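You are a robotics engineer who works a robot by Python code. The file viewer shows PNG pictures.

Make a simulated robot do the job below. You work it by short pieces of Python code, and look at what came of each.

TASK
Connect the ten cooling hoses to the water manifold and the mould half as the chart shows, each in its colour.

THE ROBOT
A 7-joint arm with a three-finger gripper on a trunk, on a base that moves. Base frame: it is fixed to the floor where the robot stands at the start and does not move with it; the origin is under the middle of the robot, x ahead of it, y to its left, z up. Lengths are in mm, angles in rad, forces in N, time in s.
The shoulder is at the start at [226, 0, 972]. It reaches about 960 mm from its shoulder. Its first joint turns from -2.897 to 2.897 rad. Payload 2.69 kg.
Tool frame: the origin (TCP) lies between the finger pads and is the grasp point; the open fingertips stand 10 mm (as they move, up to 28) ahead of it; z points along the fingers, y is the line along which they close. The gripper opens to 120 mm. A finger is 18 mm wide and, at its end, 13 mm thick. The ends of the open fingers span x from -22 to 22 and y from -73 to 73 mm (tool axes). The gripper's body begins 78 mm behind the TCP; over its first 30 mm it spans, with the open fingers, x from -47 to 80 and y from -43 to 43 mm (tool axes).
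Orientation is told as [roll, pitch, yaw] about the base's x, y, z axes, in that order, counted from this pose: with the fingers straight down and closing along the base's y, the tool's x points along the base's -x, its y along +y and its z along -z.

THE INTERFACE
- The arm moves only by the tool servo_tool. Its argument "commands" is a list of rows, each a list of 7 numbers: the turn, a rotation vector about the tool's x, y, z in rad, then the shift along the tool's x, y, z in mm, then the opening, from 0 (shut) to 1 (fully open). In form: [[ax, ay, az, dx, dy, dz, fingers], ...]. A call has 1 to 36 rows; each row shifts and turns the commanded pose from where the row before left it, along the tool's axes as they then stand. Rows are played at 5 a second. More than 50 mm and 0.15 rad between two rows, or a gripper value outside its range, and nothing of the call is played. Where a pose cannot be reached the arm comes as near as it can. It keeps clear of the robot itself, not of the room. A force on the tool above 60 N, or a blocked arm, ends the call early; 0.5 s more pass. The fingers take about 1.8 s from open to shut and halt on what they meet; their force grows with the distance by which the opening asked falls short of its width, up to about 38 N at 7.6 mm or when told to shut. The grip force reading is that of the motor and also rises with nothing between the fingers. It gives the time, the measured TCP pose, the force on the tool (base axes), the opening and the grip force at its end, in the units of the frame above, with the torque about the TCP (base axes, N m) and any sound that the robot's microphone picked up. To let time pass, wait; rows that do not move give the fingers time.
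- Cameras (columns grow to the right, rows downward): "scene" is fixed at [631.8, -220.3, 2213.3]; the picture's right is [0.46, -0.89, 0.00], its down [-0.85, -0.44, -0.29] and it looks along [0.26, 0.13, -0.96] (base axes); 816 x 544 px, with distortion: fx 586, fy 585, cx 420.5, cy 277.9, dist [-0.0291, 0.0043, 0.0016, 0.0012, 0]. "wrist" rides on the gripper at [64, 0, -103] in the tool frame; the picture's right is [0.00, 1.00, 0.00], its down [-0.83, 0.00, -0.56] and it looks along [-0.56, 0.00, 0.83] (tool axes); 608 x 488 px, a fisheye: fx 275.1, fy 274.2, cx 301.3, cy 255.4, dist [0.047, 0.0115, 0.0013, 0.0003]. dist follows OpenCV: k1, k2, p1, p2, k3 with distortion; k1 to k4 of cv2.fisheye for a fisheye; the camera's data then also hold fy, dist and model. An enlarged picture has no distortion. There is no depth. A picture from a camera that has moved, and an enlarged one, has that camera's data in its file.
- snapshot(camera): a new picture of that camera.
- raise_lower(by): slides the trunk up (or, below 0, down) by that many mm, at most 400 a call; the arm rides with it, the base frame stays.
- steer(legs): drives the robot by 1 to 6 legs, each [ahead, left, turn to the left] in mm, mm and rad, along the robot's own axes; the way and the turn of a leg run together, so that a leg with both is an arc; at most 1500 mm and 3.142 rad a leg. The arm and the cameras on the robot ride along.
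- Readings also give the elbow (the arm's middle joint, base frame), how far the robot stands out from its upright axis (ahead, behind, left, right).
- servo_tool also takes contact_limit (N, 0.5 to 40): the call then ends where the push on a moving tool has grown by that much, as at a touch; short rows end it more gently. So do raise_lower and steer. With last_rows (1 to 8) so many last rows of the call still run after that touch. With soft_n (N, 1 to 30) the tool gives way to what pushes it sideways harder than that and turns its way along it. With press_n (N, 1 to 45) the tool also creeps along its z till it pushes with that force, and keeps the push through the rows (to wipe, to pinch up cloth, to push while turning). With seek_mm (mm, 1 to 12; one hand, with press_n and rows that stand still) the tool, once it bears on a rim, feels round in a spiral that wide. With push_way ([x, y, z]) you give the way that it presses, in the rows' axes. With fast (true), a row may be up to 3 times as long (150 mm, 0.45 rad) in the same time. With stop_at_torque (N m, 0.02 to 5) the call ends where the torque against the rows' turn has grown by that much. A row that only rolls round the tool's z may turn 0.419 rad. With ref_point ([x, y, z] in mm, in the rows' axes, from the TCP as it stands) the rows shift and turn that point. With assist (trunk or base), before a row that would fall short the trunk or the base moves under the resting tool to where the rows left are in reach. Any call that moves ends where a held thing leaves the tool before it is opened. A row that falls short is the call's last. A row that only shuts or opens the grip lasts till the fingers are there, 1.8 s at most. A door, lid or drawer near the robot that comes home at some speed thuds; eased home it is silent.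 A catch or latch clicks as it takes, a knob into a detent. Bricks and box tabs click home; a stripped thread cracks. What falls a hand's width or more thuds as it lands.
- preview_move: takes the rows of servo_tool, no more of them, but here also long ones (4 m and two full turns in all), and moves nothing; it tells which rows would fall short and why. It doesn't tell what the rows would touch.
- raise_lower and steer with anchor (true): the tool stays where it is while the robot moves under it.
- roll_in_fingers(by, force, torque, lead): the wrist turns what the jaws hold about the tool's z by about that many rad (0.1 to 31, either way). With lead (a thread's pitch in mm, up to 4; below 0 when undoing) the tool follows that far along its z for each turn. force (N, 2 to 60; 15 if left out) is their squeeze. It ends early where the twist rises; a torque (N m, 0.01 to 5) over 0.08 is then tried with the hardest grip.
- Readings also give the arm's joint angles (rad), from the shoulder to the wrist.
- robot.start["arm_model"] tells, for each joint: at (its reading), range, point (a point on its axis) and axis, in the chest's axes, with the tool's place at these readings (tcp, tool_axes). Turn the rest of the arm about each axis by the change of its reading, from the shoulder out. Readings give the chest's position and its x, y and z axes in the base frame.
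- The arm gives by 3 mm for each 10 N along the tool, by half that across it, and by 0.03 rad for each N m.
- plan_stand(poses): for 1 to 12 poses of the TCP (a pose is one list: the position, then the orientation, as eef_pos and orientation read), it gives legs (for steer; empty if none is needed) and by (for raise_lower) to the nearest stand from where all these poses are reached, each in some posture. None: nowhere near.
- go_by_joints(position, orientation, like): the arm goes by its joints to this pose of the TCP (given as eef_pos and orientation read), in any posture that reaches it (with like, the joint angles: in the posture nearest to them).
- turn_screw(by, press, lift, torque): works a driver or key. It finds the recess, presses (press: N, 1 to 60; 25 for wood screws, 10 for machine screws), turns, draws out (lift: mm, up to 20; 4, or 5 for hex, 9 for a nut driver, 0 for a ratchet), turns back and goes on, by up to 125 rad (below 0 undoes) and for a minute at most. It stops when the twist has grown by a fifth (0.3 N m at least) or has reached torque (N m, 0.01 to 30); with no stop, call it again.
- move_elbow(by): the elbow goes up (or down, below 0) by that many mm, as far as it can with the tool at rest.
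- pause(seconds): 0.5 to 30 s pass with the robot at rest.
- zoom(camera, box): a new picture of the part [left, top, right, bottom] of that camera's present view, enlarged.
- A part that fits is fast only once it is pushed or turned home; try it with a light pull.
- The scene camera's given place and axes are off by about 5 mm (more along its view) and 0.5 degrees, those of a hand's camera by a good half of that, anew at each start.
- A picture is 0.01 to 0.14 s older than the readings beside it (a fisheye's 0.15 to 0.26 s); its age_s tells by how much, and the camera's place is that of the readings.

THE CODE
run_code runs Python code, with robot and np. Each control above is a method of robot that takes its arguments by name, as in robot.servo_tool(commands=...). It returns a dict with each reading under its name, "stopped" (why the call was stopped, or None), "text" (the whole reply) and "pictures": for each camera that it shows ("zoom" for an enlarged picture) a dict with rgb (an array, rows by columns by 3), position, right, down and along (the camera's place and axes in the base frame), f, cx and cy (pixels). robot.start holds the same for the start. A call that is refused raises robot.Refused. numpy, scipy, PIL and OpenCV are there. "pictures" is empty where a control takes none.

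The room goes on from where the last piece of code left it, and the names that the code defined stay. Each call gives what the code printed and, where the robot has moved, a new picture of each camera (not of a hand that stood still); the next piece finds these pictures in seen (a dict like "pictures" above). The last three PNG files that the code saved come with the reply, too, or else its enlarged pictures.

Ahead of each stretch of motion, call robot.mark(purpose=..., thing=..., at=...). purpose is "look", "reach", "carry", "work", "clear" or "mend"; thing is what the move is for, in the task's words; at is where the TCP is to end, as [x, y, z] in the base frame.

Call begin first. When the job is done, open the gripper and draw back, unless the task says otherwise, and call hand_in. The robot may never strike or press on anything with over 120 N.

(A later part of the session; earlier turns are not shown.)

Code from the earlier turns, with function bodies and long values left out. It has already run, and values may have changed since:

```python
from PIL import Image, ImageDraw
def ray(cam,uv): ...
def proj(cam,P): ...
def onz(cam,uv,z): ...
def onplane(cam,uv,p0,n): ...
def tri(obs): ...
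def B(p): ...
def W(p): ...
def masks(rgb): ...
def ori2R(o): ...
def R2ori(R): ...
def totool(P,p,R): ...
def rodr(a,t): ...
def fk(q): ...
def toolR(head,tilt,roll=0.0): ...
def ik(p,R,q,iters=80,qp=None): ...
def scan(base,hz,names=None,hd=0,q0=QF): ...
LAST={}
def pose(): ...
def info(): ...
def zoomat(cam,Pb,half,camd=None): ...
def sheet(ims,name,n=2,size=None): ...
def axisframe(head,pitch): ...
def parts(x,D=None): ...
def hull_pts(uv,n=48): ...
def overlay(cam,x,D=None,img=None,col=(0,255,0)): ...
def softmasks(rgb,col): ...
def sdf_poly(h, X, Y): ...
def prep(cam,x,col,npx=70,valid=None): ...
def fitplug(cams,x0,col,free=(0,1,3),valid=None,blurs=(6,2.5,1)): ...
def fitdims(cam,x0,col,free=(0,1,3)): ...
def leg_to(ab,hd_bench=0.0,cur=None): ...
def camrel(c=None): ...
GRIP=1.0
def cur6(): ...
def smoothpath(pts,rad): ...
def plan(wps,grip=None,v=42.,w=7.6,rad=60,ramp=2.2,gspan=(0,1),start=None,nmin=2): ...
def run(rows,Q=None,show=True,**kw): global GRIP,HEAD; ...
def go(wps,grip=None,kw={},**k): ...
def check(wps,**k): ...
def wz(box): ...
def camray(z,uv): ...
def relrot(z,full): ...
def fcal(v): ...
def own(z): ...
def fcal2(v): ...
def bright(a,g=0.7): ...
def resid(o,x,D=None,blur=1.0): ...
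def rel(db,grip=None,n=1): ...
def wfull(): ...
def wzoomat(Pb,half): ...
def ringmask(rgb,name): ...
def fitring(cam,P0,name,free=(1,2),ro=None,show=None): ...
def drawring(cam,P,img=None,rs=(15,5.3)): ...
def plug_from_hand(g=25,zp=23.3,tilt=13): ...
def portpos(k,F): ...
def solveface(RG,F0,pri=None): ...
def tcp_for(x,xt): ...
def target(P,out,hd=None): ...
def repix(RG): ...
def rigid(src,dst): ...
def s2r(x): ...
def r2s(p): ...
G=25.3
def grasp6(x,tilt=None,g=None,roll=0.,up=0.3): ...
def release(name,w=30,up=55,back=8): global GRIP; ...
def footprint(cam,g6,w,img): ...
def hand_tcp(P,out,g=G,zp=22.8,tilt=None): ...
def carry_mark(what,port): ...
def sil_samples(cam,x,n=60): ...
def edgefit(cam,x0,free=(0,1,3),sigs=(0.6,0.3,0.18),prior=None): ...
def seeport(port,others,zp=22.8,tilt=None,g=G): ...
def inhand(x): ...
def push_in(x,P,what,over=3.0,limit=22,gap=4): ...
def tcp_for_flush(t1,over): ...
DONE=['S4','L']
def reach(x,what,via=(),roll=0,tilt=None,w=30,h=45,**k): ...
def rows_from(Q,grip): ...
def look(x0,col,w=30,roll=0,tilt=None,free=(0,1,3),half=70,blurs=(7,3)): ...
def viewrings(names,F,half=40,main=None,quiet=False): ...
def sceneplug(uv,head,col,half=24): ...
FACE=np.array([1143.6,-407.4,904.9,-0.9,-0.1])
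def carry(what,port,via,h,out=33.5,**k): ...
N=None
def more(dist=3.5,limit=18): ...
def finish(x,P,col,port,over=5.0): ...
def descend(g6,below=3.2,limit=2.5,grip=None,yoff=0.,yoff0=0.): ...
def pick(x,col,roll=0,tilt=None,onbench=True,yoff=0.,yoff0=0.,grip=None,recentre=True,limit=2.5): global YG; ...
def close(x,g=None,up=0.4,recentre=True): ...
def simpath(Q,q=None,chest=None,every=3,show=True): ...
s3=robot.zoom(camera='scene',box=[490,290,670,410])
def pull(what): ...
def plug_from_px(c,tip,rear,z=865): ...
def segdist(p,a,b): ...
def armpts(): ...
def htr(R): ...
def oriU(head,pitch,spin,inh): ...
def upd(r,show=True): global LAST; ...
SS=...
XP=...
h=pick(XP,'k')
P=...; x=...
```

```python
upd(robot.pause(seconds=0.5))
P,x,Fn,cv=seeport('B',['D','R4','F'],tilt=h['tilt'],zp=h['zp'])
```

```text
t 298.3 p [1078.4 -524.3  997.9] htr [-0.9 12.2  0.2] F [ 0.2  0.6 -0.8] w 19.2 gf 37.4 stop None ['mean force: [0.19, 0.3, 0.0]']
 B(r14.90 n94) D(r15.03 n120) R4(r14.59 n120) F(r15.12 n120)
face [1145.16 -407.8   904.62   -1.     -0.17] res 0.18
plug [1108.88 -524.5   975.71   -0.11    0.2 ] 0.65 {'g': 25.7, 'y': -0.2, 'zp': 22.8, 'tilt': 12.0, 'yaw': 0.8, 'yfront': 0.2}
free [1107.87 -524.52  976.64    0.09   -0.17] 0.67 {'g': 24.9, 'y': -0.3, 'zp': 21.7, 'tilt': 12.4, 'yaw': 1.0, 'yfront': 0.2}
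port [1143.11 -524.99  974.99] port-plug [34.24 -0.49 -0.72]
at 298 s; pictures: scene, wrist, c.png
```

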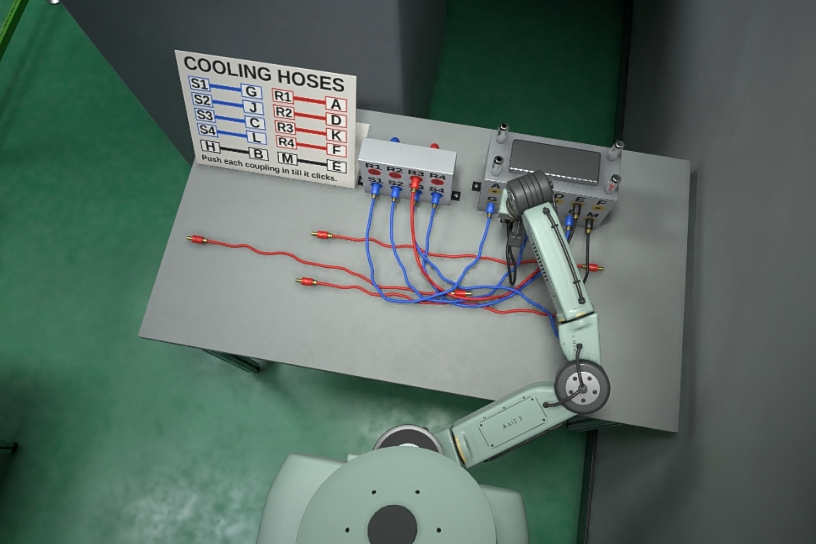

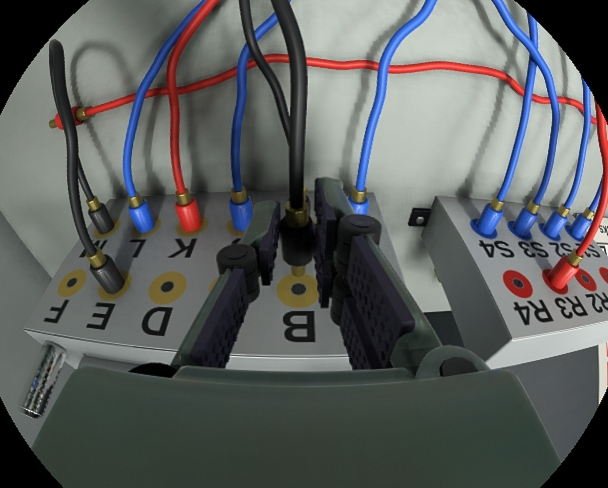

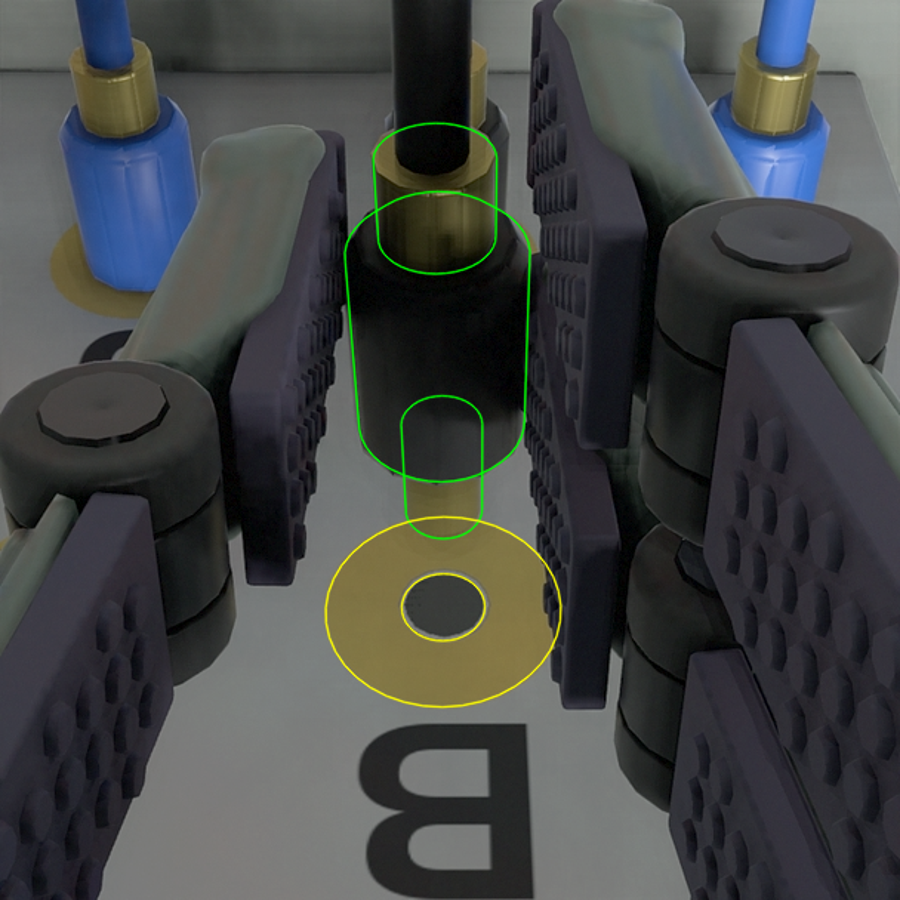

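```python
ok=finish(x,P,'k','B')
a,b=B(onz(s3['pictures']['zoom'],[(378,474),(362,370)],865)); print(a,b)
XB=plug_from_px(s3['pictures']['zoom'],(378,474),(362,370))
for hd in (XB[3]-360*(XB[3]>0),-165,-155,-145):
    g=grasp6(np.r_[XB[:3],hd,0]); ch=B(LAST['chest position'])
    q,e,Pj=ik(g[:3]-ch,toolR(*g[3:]),np.array([2.0,1.8,-1.42,2.1,1.62,-1.59,2.8]),iters=40); print(hd,'err %.0f'%e,q,(Pj[3]+ch).round())
```

```text
t 301.2 p [1112.  -523.4  998.1] htr [-1.6 11.2  0.1] F [-14.3   1.1  -0.7] w 18.6 gf 37.6 stop None ['heard: snap']
short of flush by [ 0.7 -0.9 -0.8] torque [0.   0.27 0.06]
pull 9.3 mm: force 8.6 N, moved -0.7 mm HOLDS None []
[ 723.15 -720.32  865.  ] [ 773.95 -707.19  865.  ]
scene plug [ 739.54 -716.17  865.   -163.78    0.  ] 0.86 -> robot [ 736.38 -716.82  860.4  -164.81    0.  ]
-164.81122981785734 err 0 [ 1.87  1.98 -1.59  2.04  1.9  -1.58  3.  ] [ 456. -706. 1173.]
-165 err 0 [ 1.87  1.98 -1.6   2.04  1.91 -1.58  3.  ] [ 456. -706. 1173.]
-155 err 0 [ 1.89  1.94 -1.55  2.08  1.85 -1.61  2.88] [ 450. -711. 1160.]
-145 err 0 [ 1.9   1.91 -1.52  2.12  1.8  -1.63  2.74] [ 444. -713. 1150.]
at 302 s; pictures: scene, wrist, in.png, s.png
```

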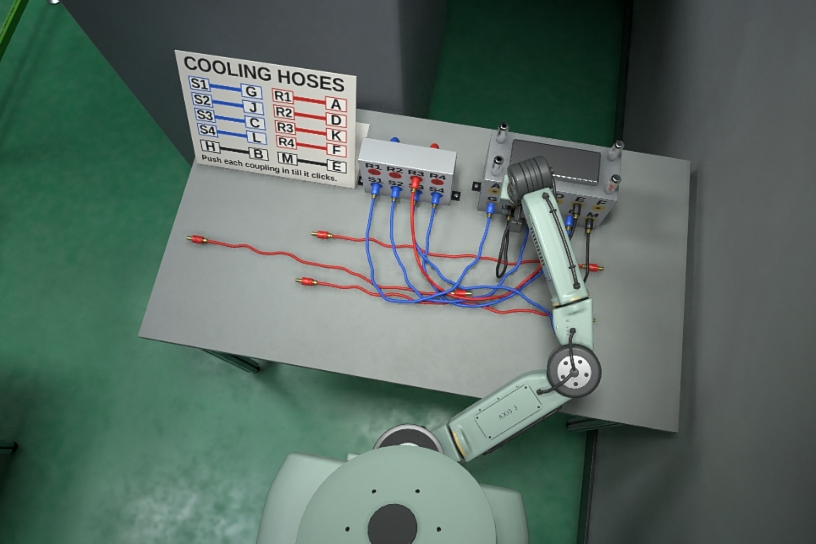

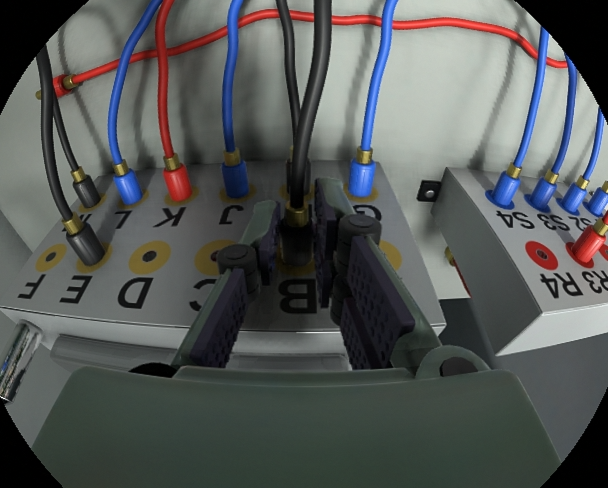

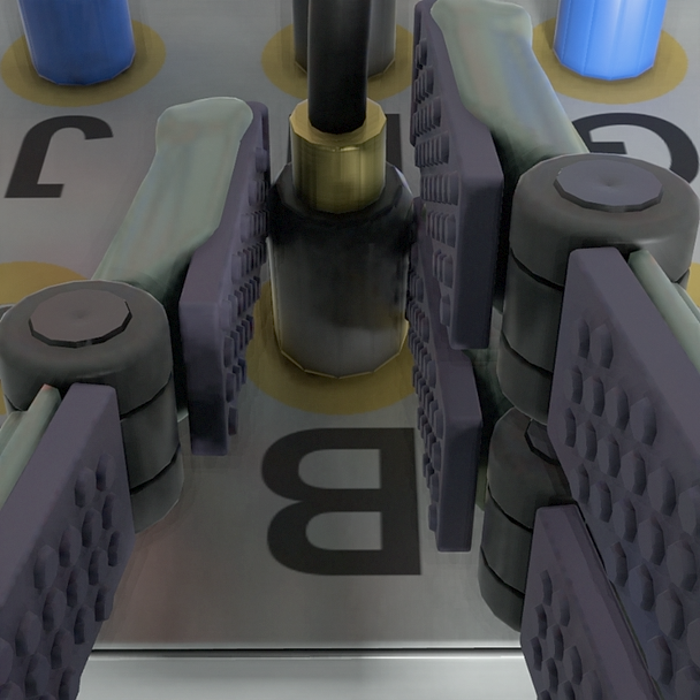

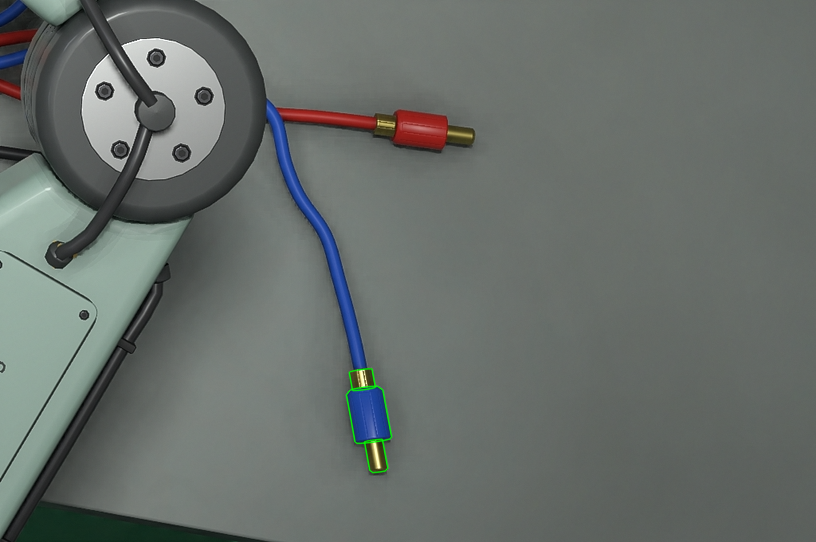

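```python
def skew(x,dh):
    c=np.array(x[:3])-axisframe(x[3],0)[0]*G; return np.r_[c+axisframe(x[3]+dh,0)[0]*G,x[3]+dh,0]
release('black coupling in B',back=15,up=50)
if reach(skew(XB,8),'third blue cooling hose, other coupling',via=[[1000,-600,1075,-40,12,0],[800,-690,1010,-135,12,0]],rad=80,w=35):
    XP,g6,c=look(XB,'b',w=35); print(LAST['text'].split('\n')[9:12])
```

```text
t 304.1 p [1092.7 -524.7 1046.9] htr [-1.6 12.1 -0.2] F [-0.2  0.3 -0.9] w 29.6 gf 0.1 stop None []
t 309.1 p [ 765.1 -704.4  928.6] htr [-157.    11.9   -0.3] F [-0.1 -0.9 -0.8] w 34.1 gf 0.0 stop None []
q [1.874, 1.878, -1.41, 2.026, 1.871, -1.778, 2.909] elbow [ 452. -716. 1144.] trunk [-607.0, 6.0] base [398.7, -273.3, 0.301] chest [ 420. -380. 1031.]
plug [ 739.53 -718.63  860.4  -165.46    0.  ] 0.81 | all free [ 739.29 -718.78  859.74 -165.35   -0.86] 0.79 | vs guess [ 3.15 -1.82  0.   -0.64  0.  ]
["joints allow a turn about the tool's z of: [0.0, -5.934]", 'trunk travel left (down, up): [-607.0, 6.0]', 'robot x, y, heading: [398.7, -273.3, 0.301]']
at 309 s; pictures: scene, wrist, c.png
```

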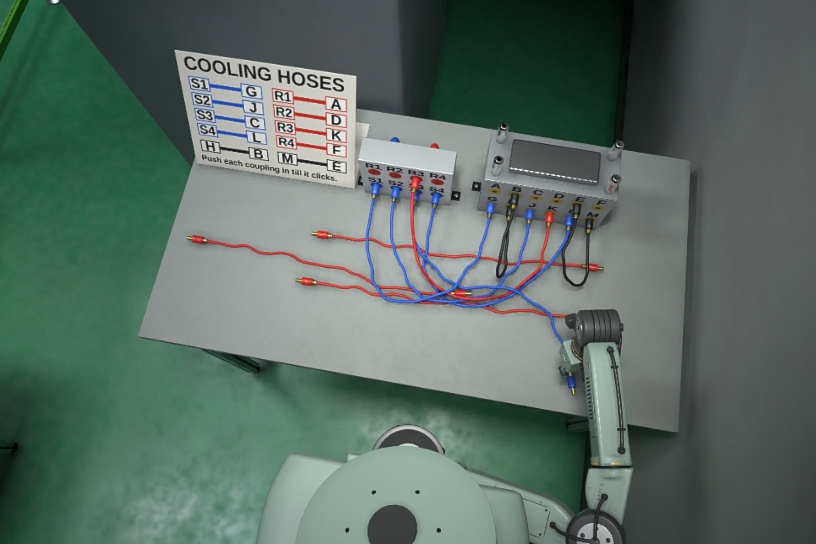

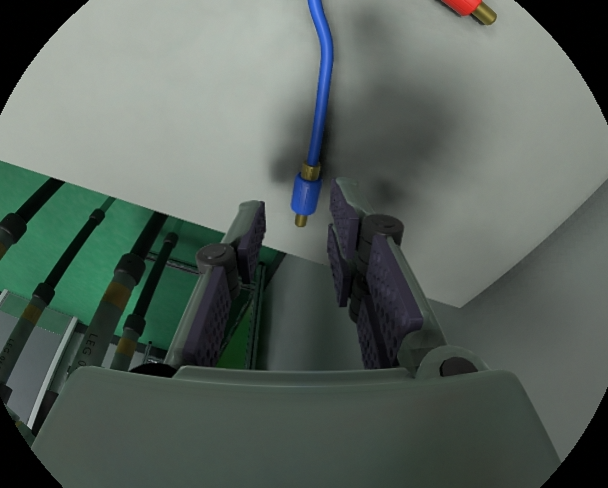

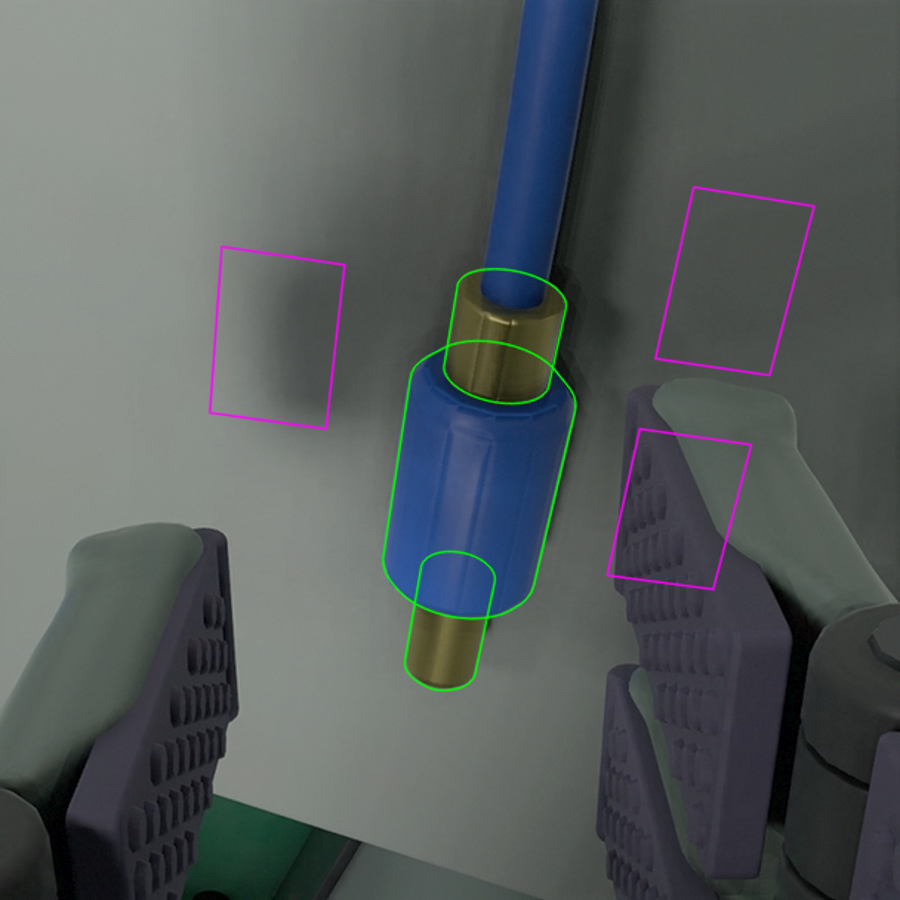

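```python
for dh in (0,2,4,6):
    g=grasp6(skew(XP,dh)); rows,Q=plan([g+[0,0,20,0,0,0],g-[0,0,3,0,0,0]],v=8,rad=10); print(dh,robot.preview_move(commands=rows)['text'])
```

```text
0 every row is in reach
2 every row is in reach
4 every row is in reach
6 every row is in reach
at 309 s; pictures: scene, wrist
```

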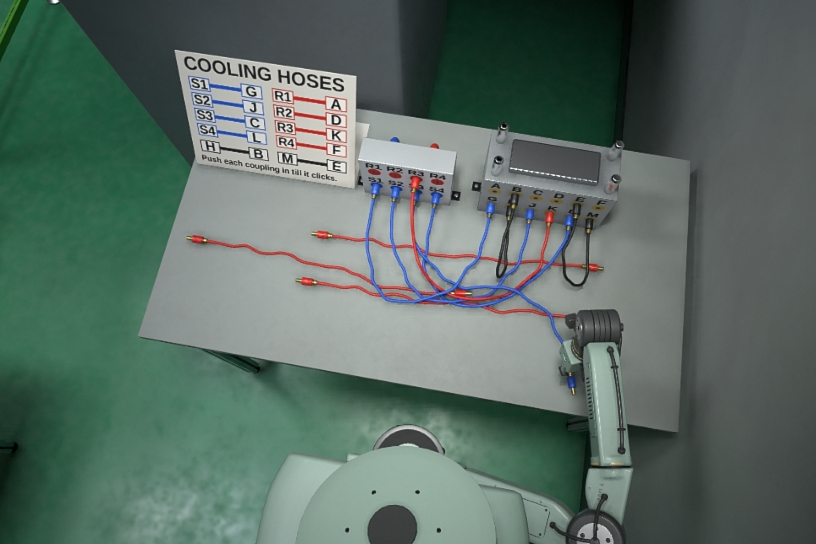

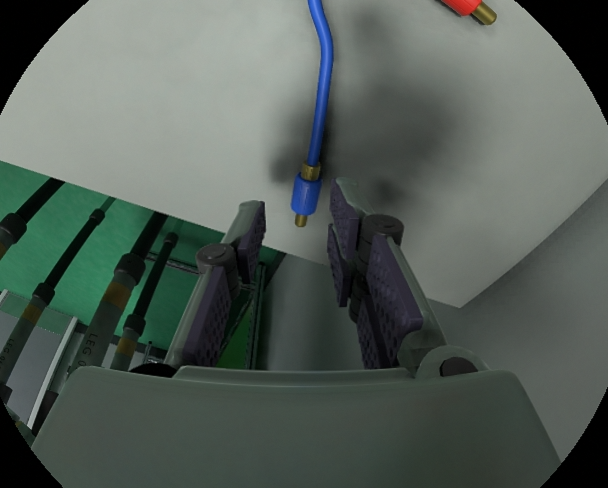

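```python
def carry(what,port,via,h,out=33.5,**k):
    carry_mark(what,port); k.setdefault('rad',90)
    t=hand_tcp(portpos(port,FACE),out,tilt=h['tilt'],zp=h['zp'])
    c=cur6(); wps=[np.array([np.nan if v is None else v for v in w],float) for w in via]
    wps[0]=np.where(np.isnan(wps[0]),c,wps[0])
    for w in wps[1:]: w[:]=np.where(np.isnan(w),t,w)
    rows,Q=plan(wps+[t],**k); pv=robot.preview_move(commands=rows[:36])['text']
    if 'every row is in reach' not in pv: print('PREVIEW',pv); return False
    if len(rows)<36: rows=rows+[[0,0,0,0,0,0,GRIP]]; Q=np.r_[Q,Q[-1:]]
    r=run(rows,Q); return not r['stopped']
XP[2]=860.0
h=pick(skew(XP,1.5),'b',grip=31/120)
if h and carry('third blue cooling hose','C',[[772,-712,975,-150,N,N],[850,-715,1045,-92,N,N],[975,-630,1060,-28,N,N],[1035,N,1030,-2,N,N]],h,rad=70):
    P,x,Fn,cv=seeport('C',['A','R4','F'],tilt=h['tilt'],zp=h['zp'])
```

```text
descend: dz 0.1 touch [-0.2  1.1  1.1]
at grasp [ 738.19 -720.5   860.12 -165.17    0.  ] 0.82 {'g': 24.7, 'y': -0.4, 'zp': 22.8, 'tilt': 12.2, 'yaw': -1.3, 'yfront': -0.9} free z 861.4
t 313.4 p [ 768.7 -711.5  882.1] htr [-163.9   12.2    0. ] F [ 0.   0.1 -0.8] w 19.3 gf 35.8 stop None []
t 318.8 p [1077.6 -572.1  997.7] htr [-0.8 12.1  0.1] F [ 1.3  0.3 -0.4] w 19.3 gf 37.6 stop None []
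 C(r14.90 n101) A(r14.83 n120) R4(r14.41 n119) F(r15.15 n120)
face [1145.69 -408.63  903.68   -1.14   -0.18] res 0.30
plug [1108.54 -573.4   975.36   -2.85   -0.11] 0.65 {'g': 26.2, 'y': 0.1, 'zp': 22.8, 'tilt': 12.2, 'yaw': -2.0, 'yfront': -0.8}
free [1107.81 -573.39  975.97   -2.66    0.4 ] 0.65 {'g': 25.6, 'y': -0.0, 'zp': 22.4, 'tilt': 11.7, 'yaw': -1.8, 'yfront': -0.8}
port [1142.41 -573.77  974.19] port-plug [33.87 -0.37 -1.16]
at 319 s; pictures: scene, wrist, g.png, c.png
```

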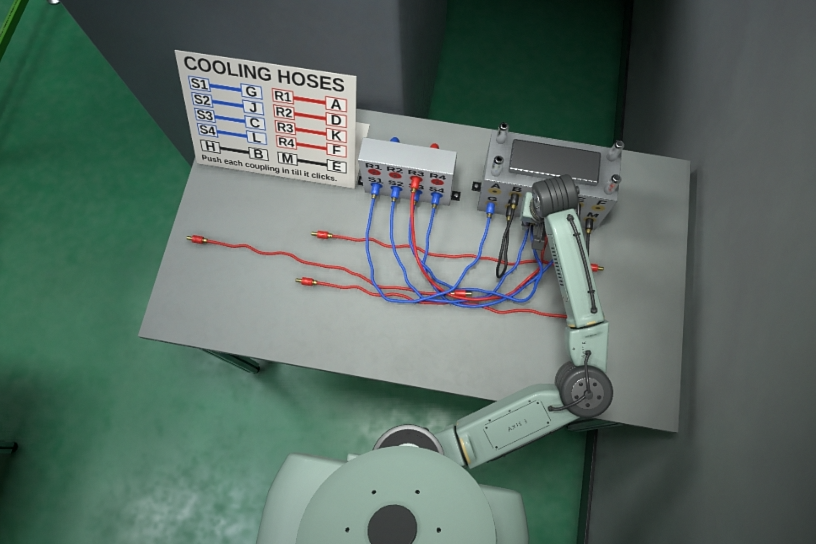

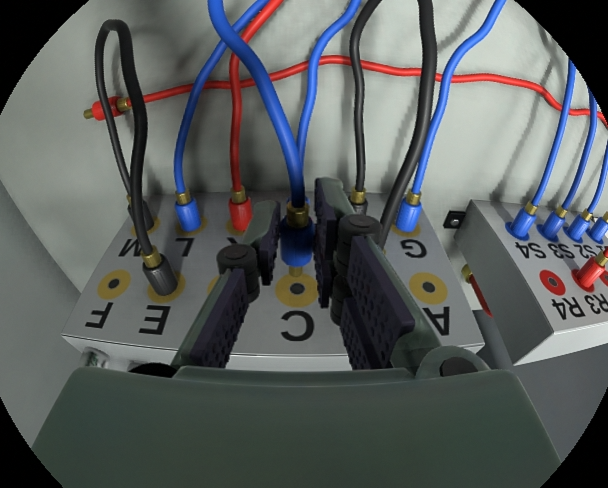

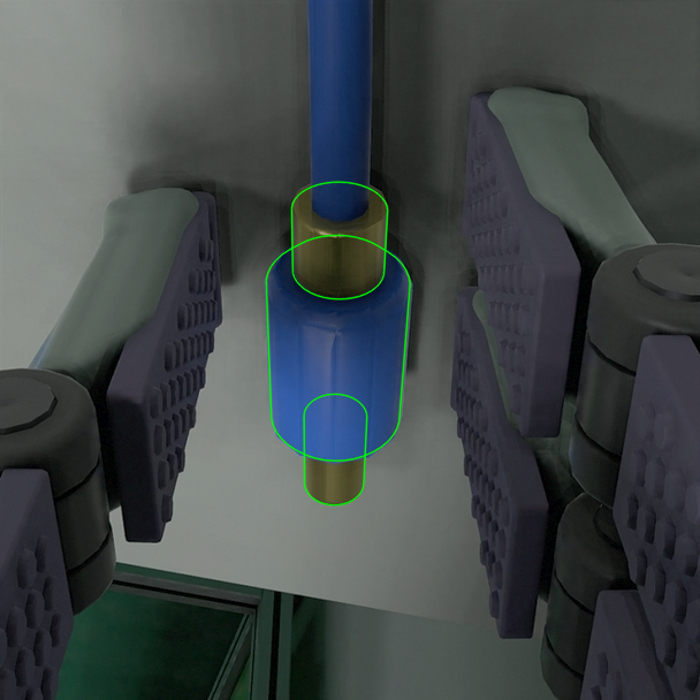

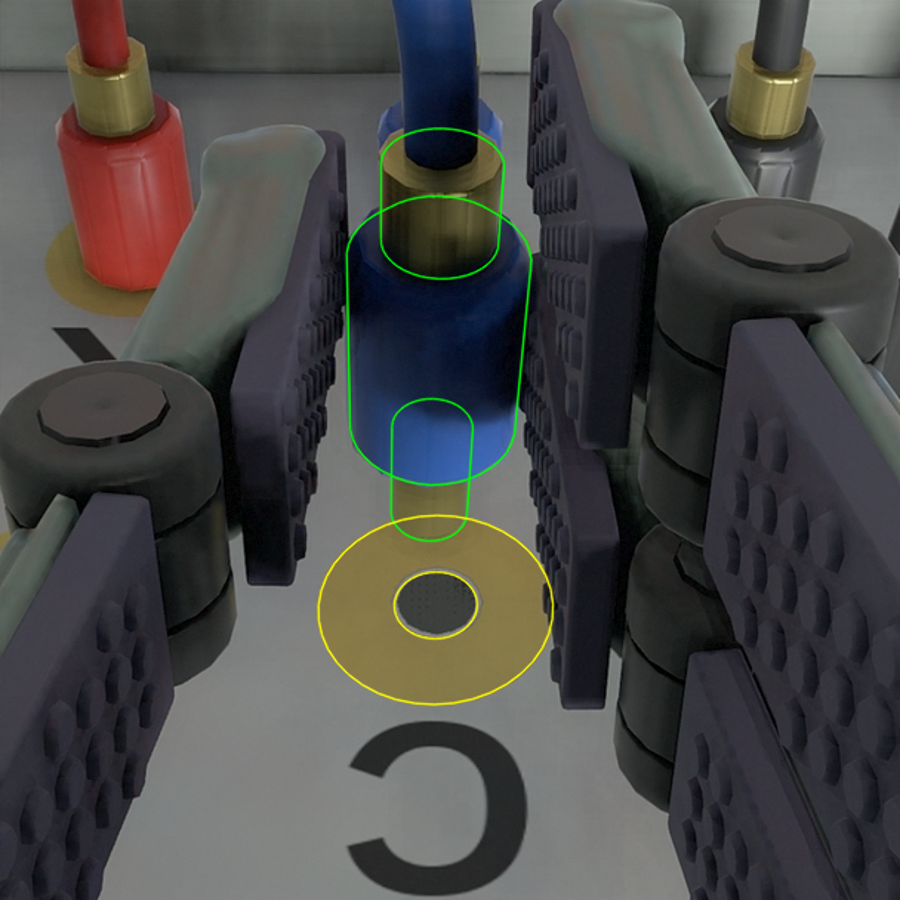

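```python
if finish(x,P,'b','C'):
    XP=sceneplug((307,282),92,'r')
    release('blue coupling in C',back=15,up=55)
    if reach(XP,'second red cooling hose, left coupling',via=[[1010,-470,1090,15,12,0],[900,-130,1040,85,12,0]],rad=100,v=45):
        s2=robot.zoom(camera='scene',box=[340,180,640,380]); Image.fromarray(s2['pictures']['zoom']['rgb']).save('s.png')
        XP,g6,c=look(XP,'r')
```

```text
t 321.9 p [1110.8 -573.3  997.4] htr [ 1.3 11.5 -0.1] F [-18.6   3.3   1.5] w 19.3 gf 37.9 stop None ['heard: snap']
short of flush by [ 0.5 -0.2 -0.9] torque [0.08 0.32 0.04]
pull 10.5 mm: force 9.1 N, moved -1.3 mm HOLDS None []
scene plug [881.99 -51.07 865.    91.79   0.  ] 0.94 -> robot [890.73 -54.38 860.4   90.76   0.  ]
t 325.1 p [1091.  -573.7 1052.6] htr [ 1.  12.4 -0.2] F [-0.5  0.3  0.4] w 29.9 gf 0.1 stop None []
t 329.0 p [892.6 -85.  926.6] htr [90.7 11.9 -0.2] F [-1.   0.2 -0.1] w 29.9 gf 0.0 stop None []
q [0.389, 1.682, -1.312, 1.943, 1.77, -1.559, 0.003] elbow [ 862. -483. 1080.] trunk [-605.0, 8.0] base [398.7, -273.3, 0.301] chest [ 420. -380. 1032.]
plug [891.71 -56.13 860.4   90.8    0.  ] 0.83 | all free [891.69 -55.86 860.25  90.84   1.01] 0.80 | vs guess [ 0.98 -1.75  0.    0.04  0.  ]
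at 329 s; pictures: scene, wrist, in.png, s.png, c.png
```

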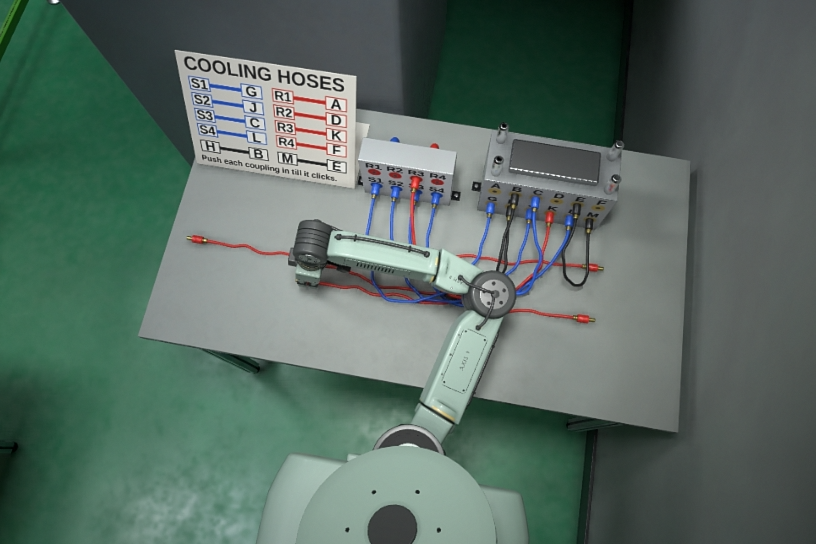

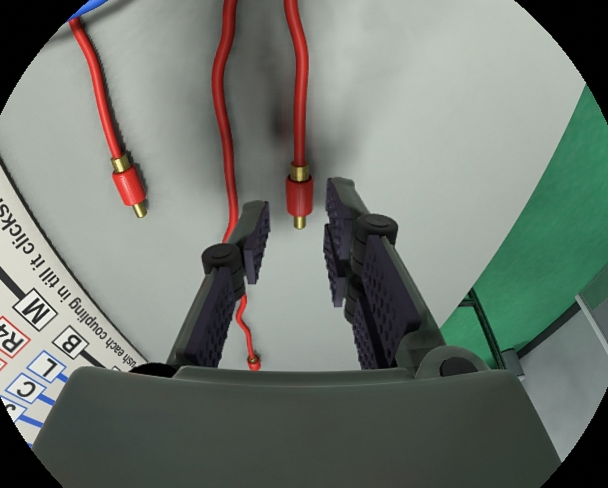

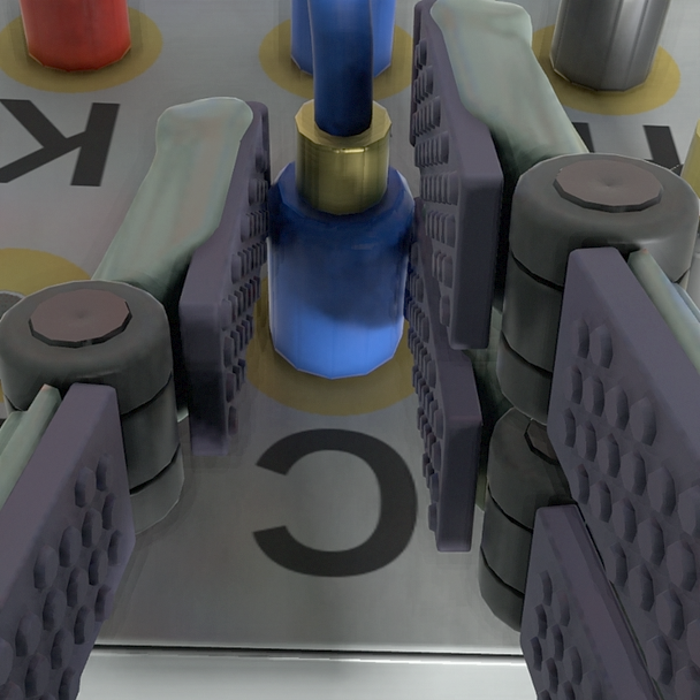

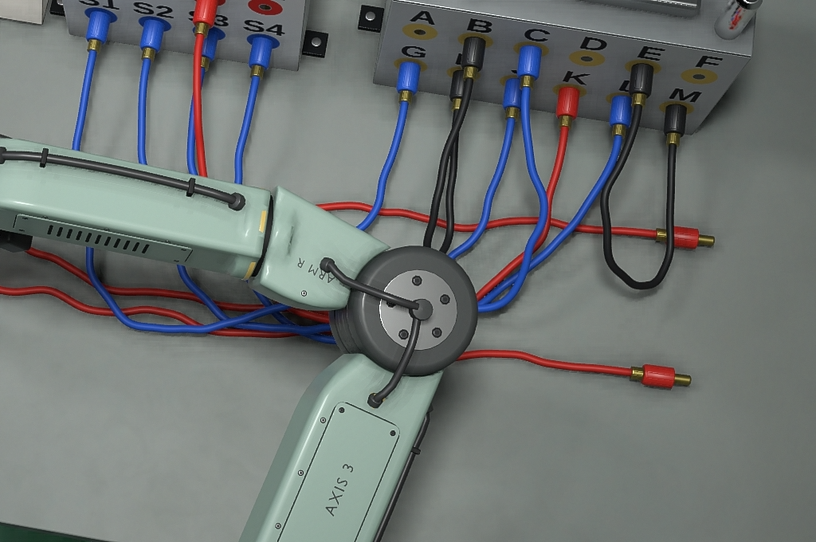

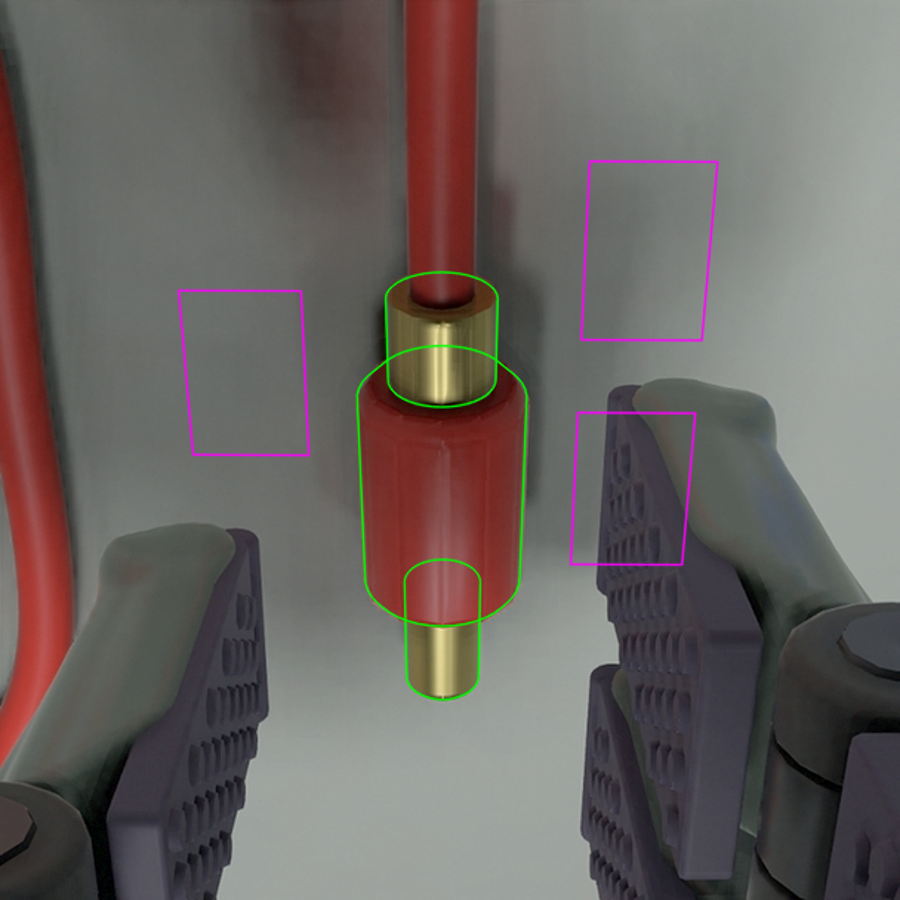

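```python
print(XP, DONE)
seen['scene']=robot.snapshot(camera='scene')['pictures']['scene']
from PIL import Image
Image.fromarray(seen['scene']['rgb']).resize((1632,1088),Image.LANCZOS).save('s.png')
```

```text
[891.71 -56.13 860.4   90.8    0.  ] ['S4', 'L', 'J', 'S2', 'S3', 'K', 'R3', 'M', 'E', 'S1', 'G', 'H', 'B', 'C']
at 329 s; pictures: s.png
```

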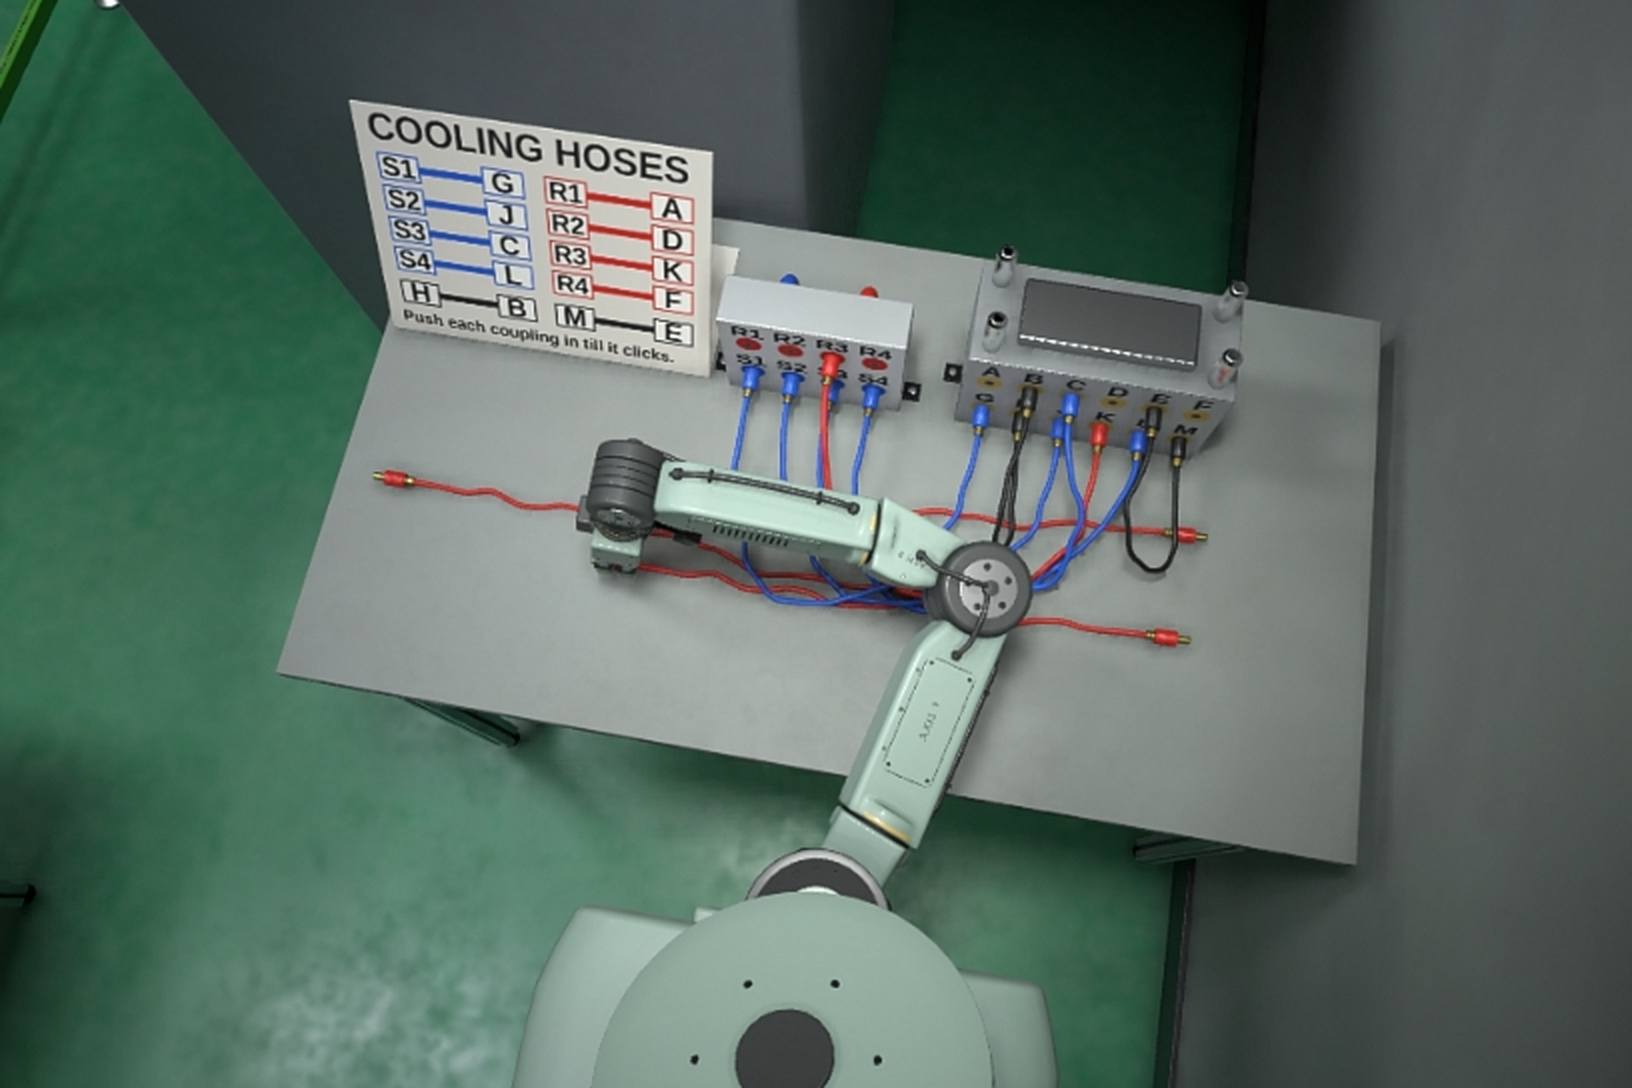

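```python
h=pick(XP,'r')
print(h); info()
```

```text
descend: dz -0.3 touch [ 0.2 -0.1  0.9]
at grasp [889.35 -54.53 860.12  90.87   0.  ] 0.85 {'g': 27.1, 'y': 0.1, 'zp': 22.8, 'tilt': 12.0, 'yaw': -0.1, 'yfront': 0.1} free z 861.2
t 333.0 p [890.1 -84.  881.8] htr [90.9 12.   0.2] F [ 0.5 -1.   0.5] w 19.3 gf 34.4 stop None []
{'g': 27.1, 'y': 0.1, 'zp': 22.8, 'tilt': 12.0, 'yaw': -0.1, 'yfront': 0.1}
q [0.4, 1.628, -1.388, 1.979, 1.698, -1.506, 0.005] elbow [ 861. -491. 1058.] trunk [-606.0, 7.0] base [398.7, -273.3, 0.301] chest [ 420. -380. 1028.]
at 333 s; pictures: scene, wrist, g.png
```

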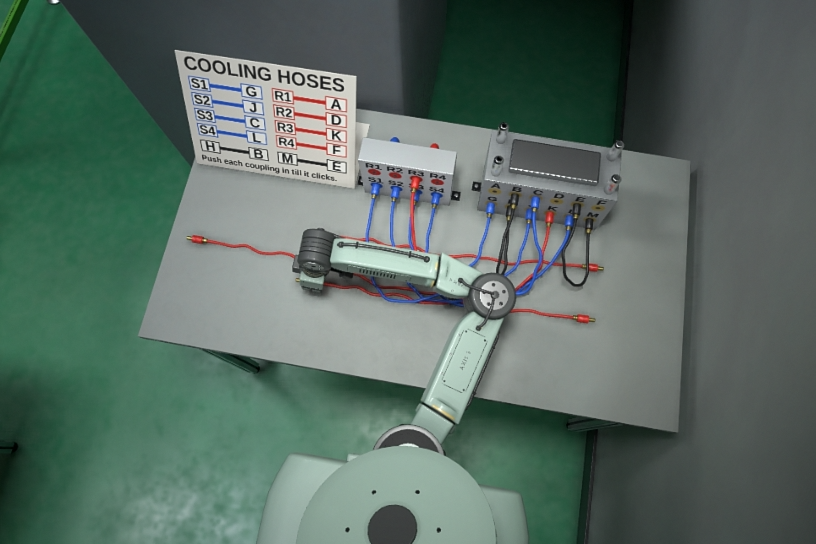

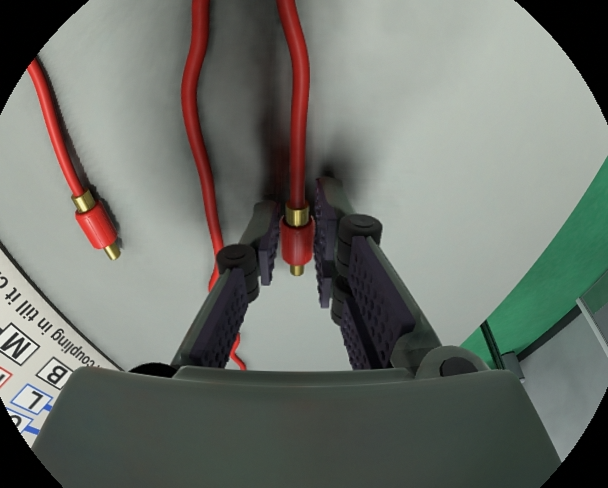

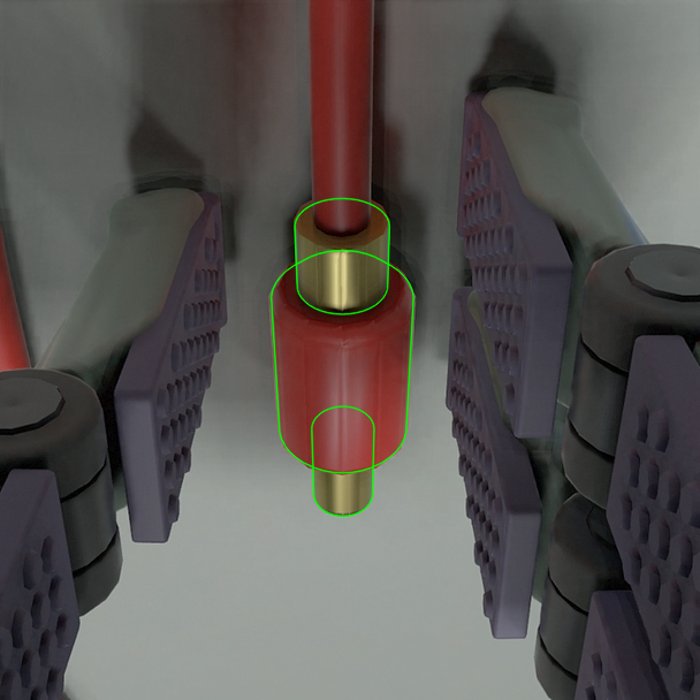

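```python
t=hand_tcp(portpos('F',FACE),33.5,tilt=h['tilt'],zp=h['zp']); print(t)
wps=[[885,-60,925,90,12,0],[865,220,990,90,22,0],[830,170,1280,80,55,0],[800,60,1500,62,80,0]]
rows,Q=check(wps,rad=120,v=46); o=simpath(Q)
```

```text
[1075.21 -715.56  997.74   -0.9    12.      0.  ]
21 rows; every row is in reach
0 [889. -79. 891.  91.  12.   0.] err 0 [ 0.39  1.66 -1.39  1.97  1.73 -1.49  0.01] m 0.50 elb [ 864. -485. 1068.] wr [ 890. -128. 1121.]
3 [879.  24. 944.  90.  15.   0.] err 0 [ 0.12  1.72 -1.33  1.74  1.74 -1.51  0.09] m 0.44 elb [ 876. -390. 1092.] wr [ 879.  -37. 1171.]
6 [869. 150. 981.  90.  20.   0.] err 0 [-0.2   1.73 -1.3   1.41  1.67 -1.5   0.08] m 0.43 elb [ 860. -277. 1096.] wr [ 869.   69. 1201.]
9 [ 853.  202. 1092.   86.   34.    0.] err 0 [-0.3   1.77 -1.11  1.31  1.57 -1.48  0.15] m 0.39 elb [ 844. -246. 1116.] wr [ 845.   72. 1288.]
12 [ 837.  178. 1222.   82.   48.    0.] err 0 [-0.26  1.81 -0.87  1.4   1.45 -1.49  0.3 ] m 0.35 elb [ 844. -264. 1138.] wr [ 811.    4. 1378.]
15 [ 821.  136. 1346.   74.   63.    0.] err 0 [-0.26  1.89 -0.67  1.46  1.28 -1.52  0.45] m 0.28 elb [ 836. -273. 1167.] wr [ 765.  -66. 1455.]
18 [ 805.   78. 1464.   65.   76.    0.] err 0 [-0.3   2.   -0.49  1.46  1.05 -1.61  0.53] m 0.16 elb [ 815. -271. 1207.] wr [ 708. -129. 1521.]
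20 [ 800.   60. 1500.   62.   80.    0.] err 0 [-0.35  2.03 -0.43  1.43  0.93 -1.65  0.52] m 0.13 elb [ 804. -261. 1217.] wr [ 691. -145. 1541.]
at 333 s; pictures: scene, wrist
```

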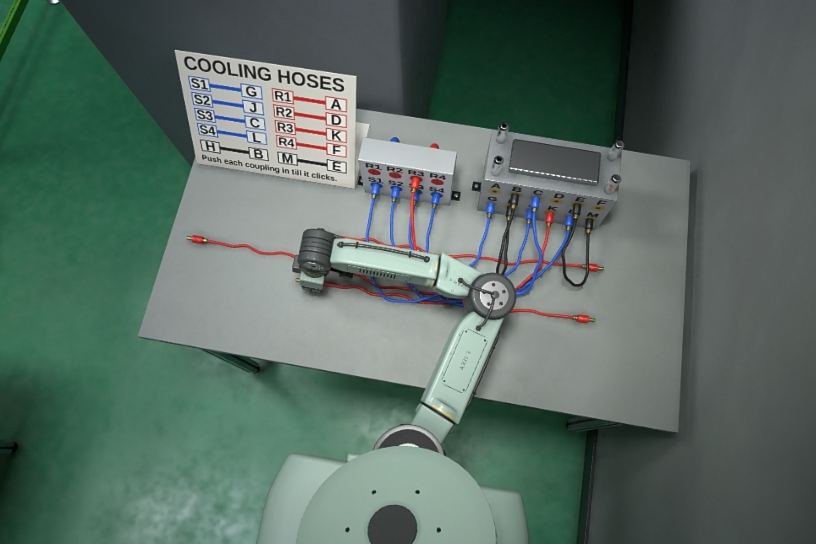

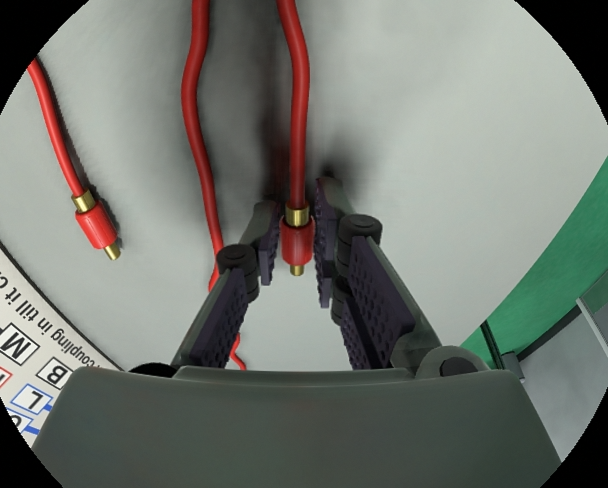

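```python
carry_mark('red hose','F')
wps=[[885,-60,915,90,12,0],[860,230,970,90,20,0],[840,225,1100,88,34,0]]
rows,Q=check(wps,rad=90,v=34); r=run(rows,Q); info()
def sc(box=(130,100,700,440),k=3,fresh=True):
    c=robot.zoom(camera='scene',box=list(box))['pictures']['zoom']; im=Image.fromarray(c['rgb']); im=im.resize((1400,int(1400*im.size[1]/im.size[0])),Image.LANCZOS); im.save('s.png'); return c
c=sc()
```

```text
16 rows; every row is in reach
t 336.6 p [ 841.7  225.8 1100.7] htr [87.8 34.  -0. ] F [ 0.8  0.5 -0.7] w 19.3 gf 37.7 stop None []
q [-0.344, 1.862, -1.222, 1.236, 1.676, -1.398, 0.122] elbow [ 832. -238. 1148.] trunk [-606.0, 7.0] base [398.7, -273.3, 0.301] chest [ 419. -380. 1032.]
at 337 s; pictures: scene, wrist, s.png
```

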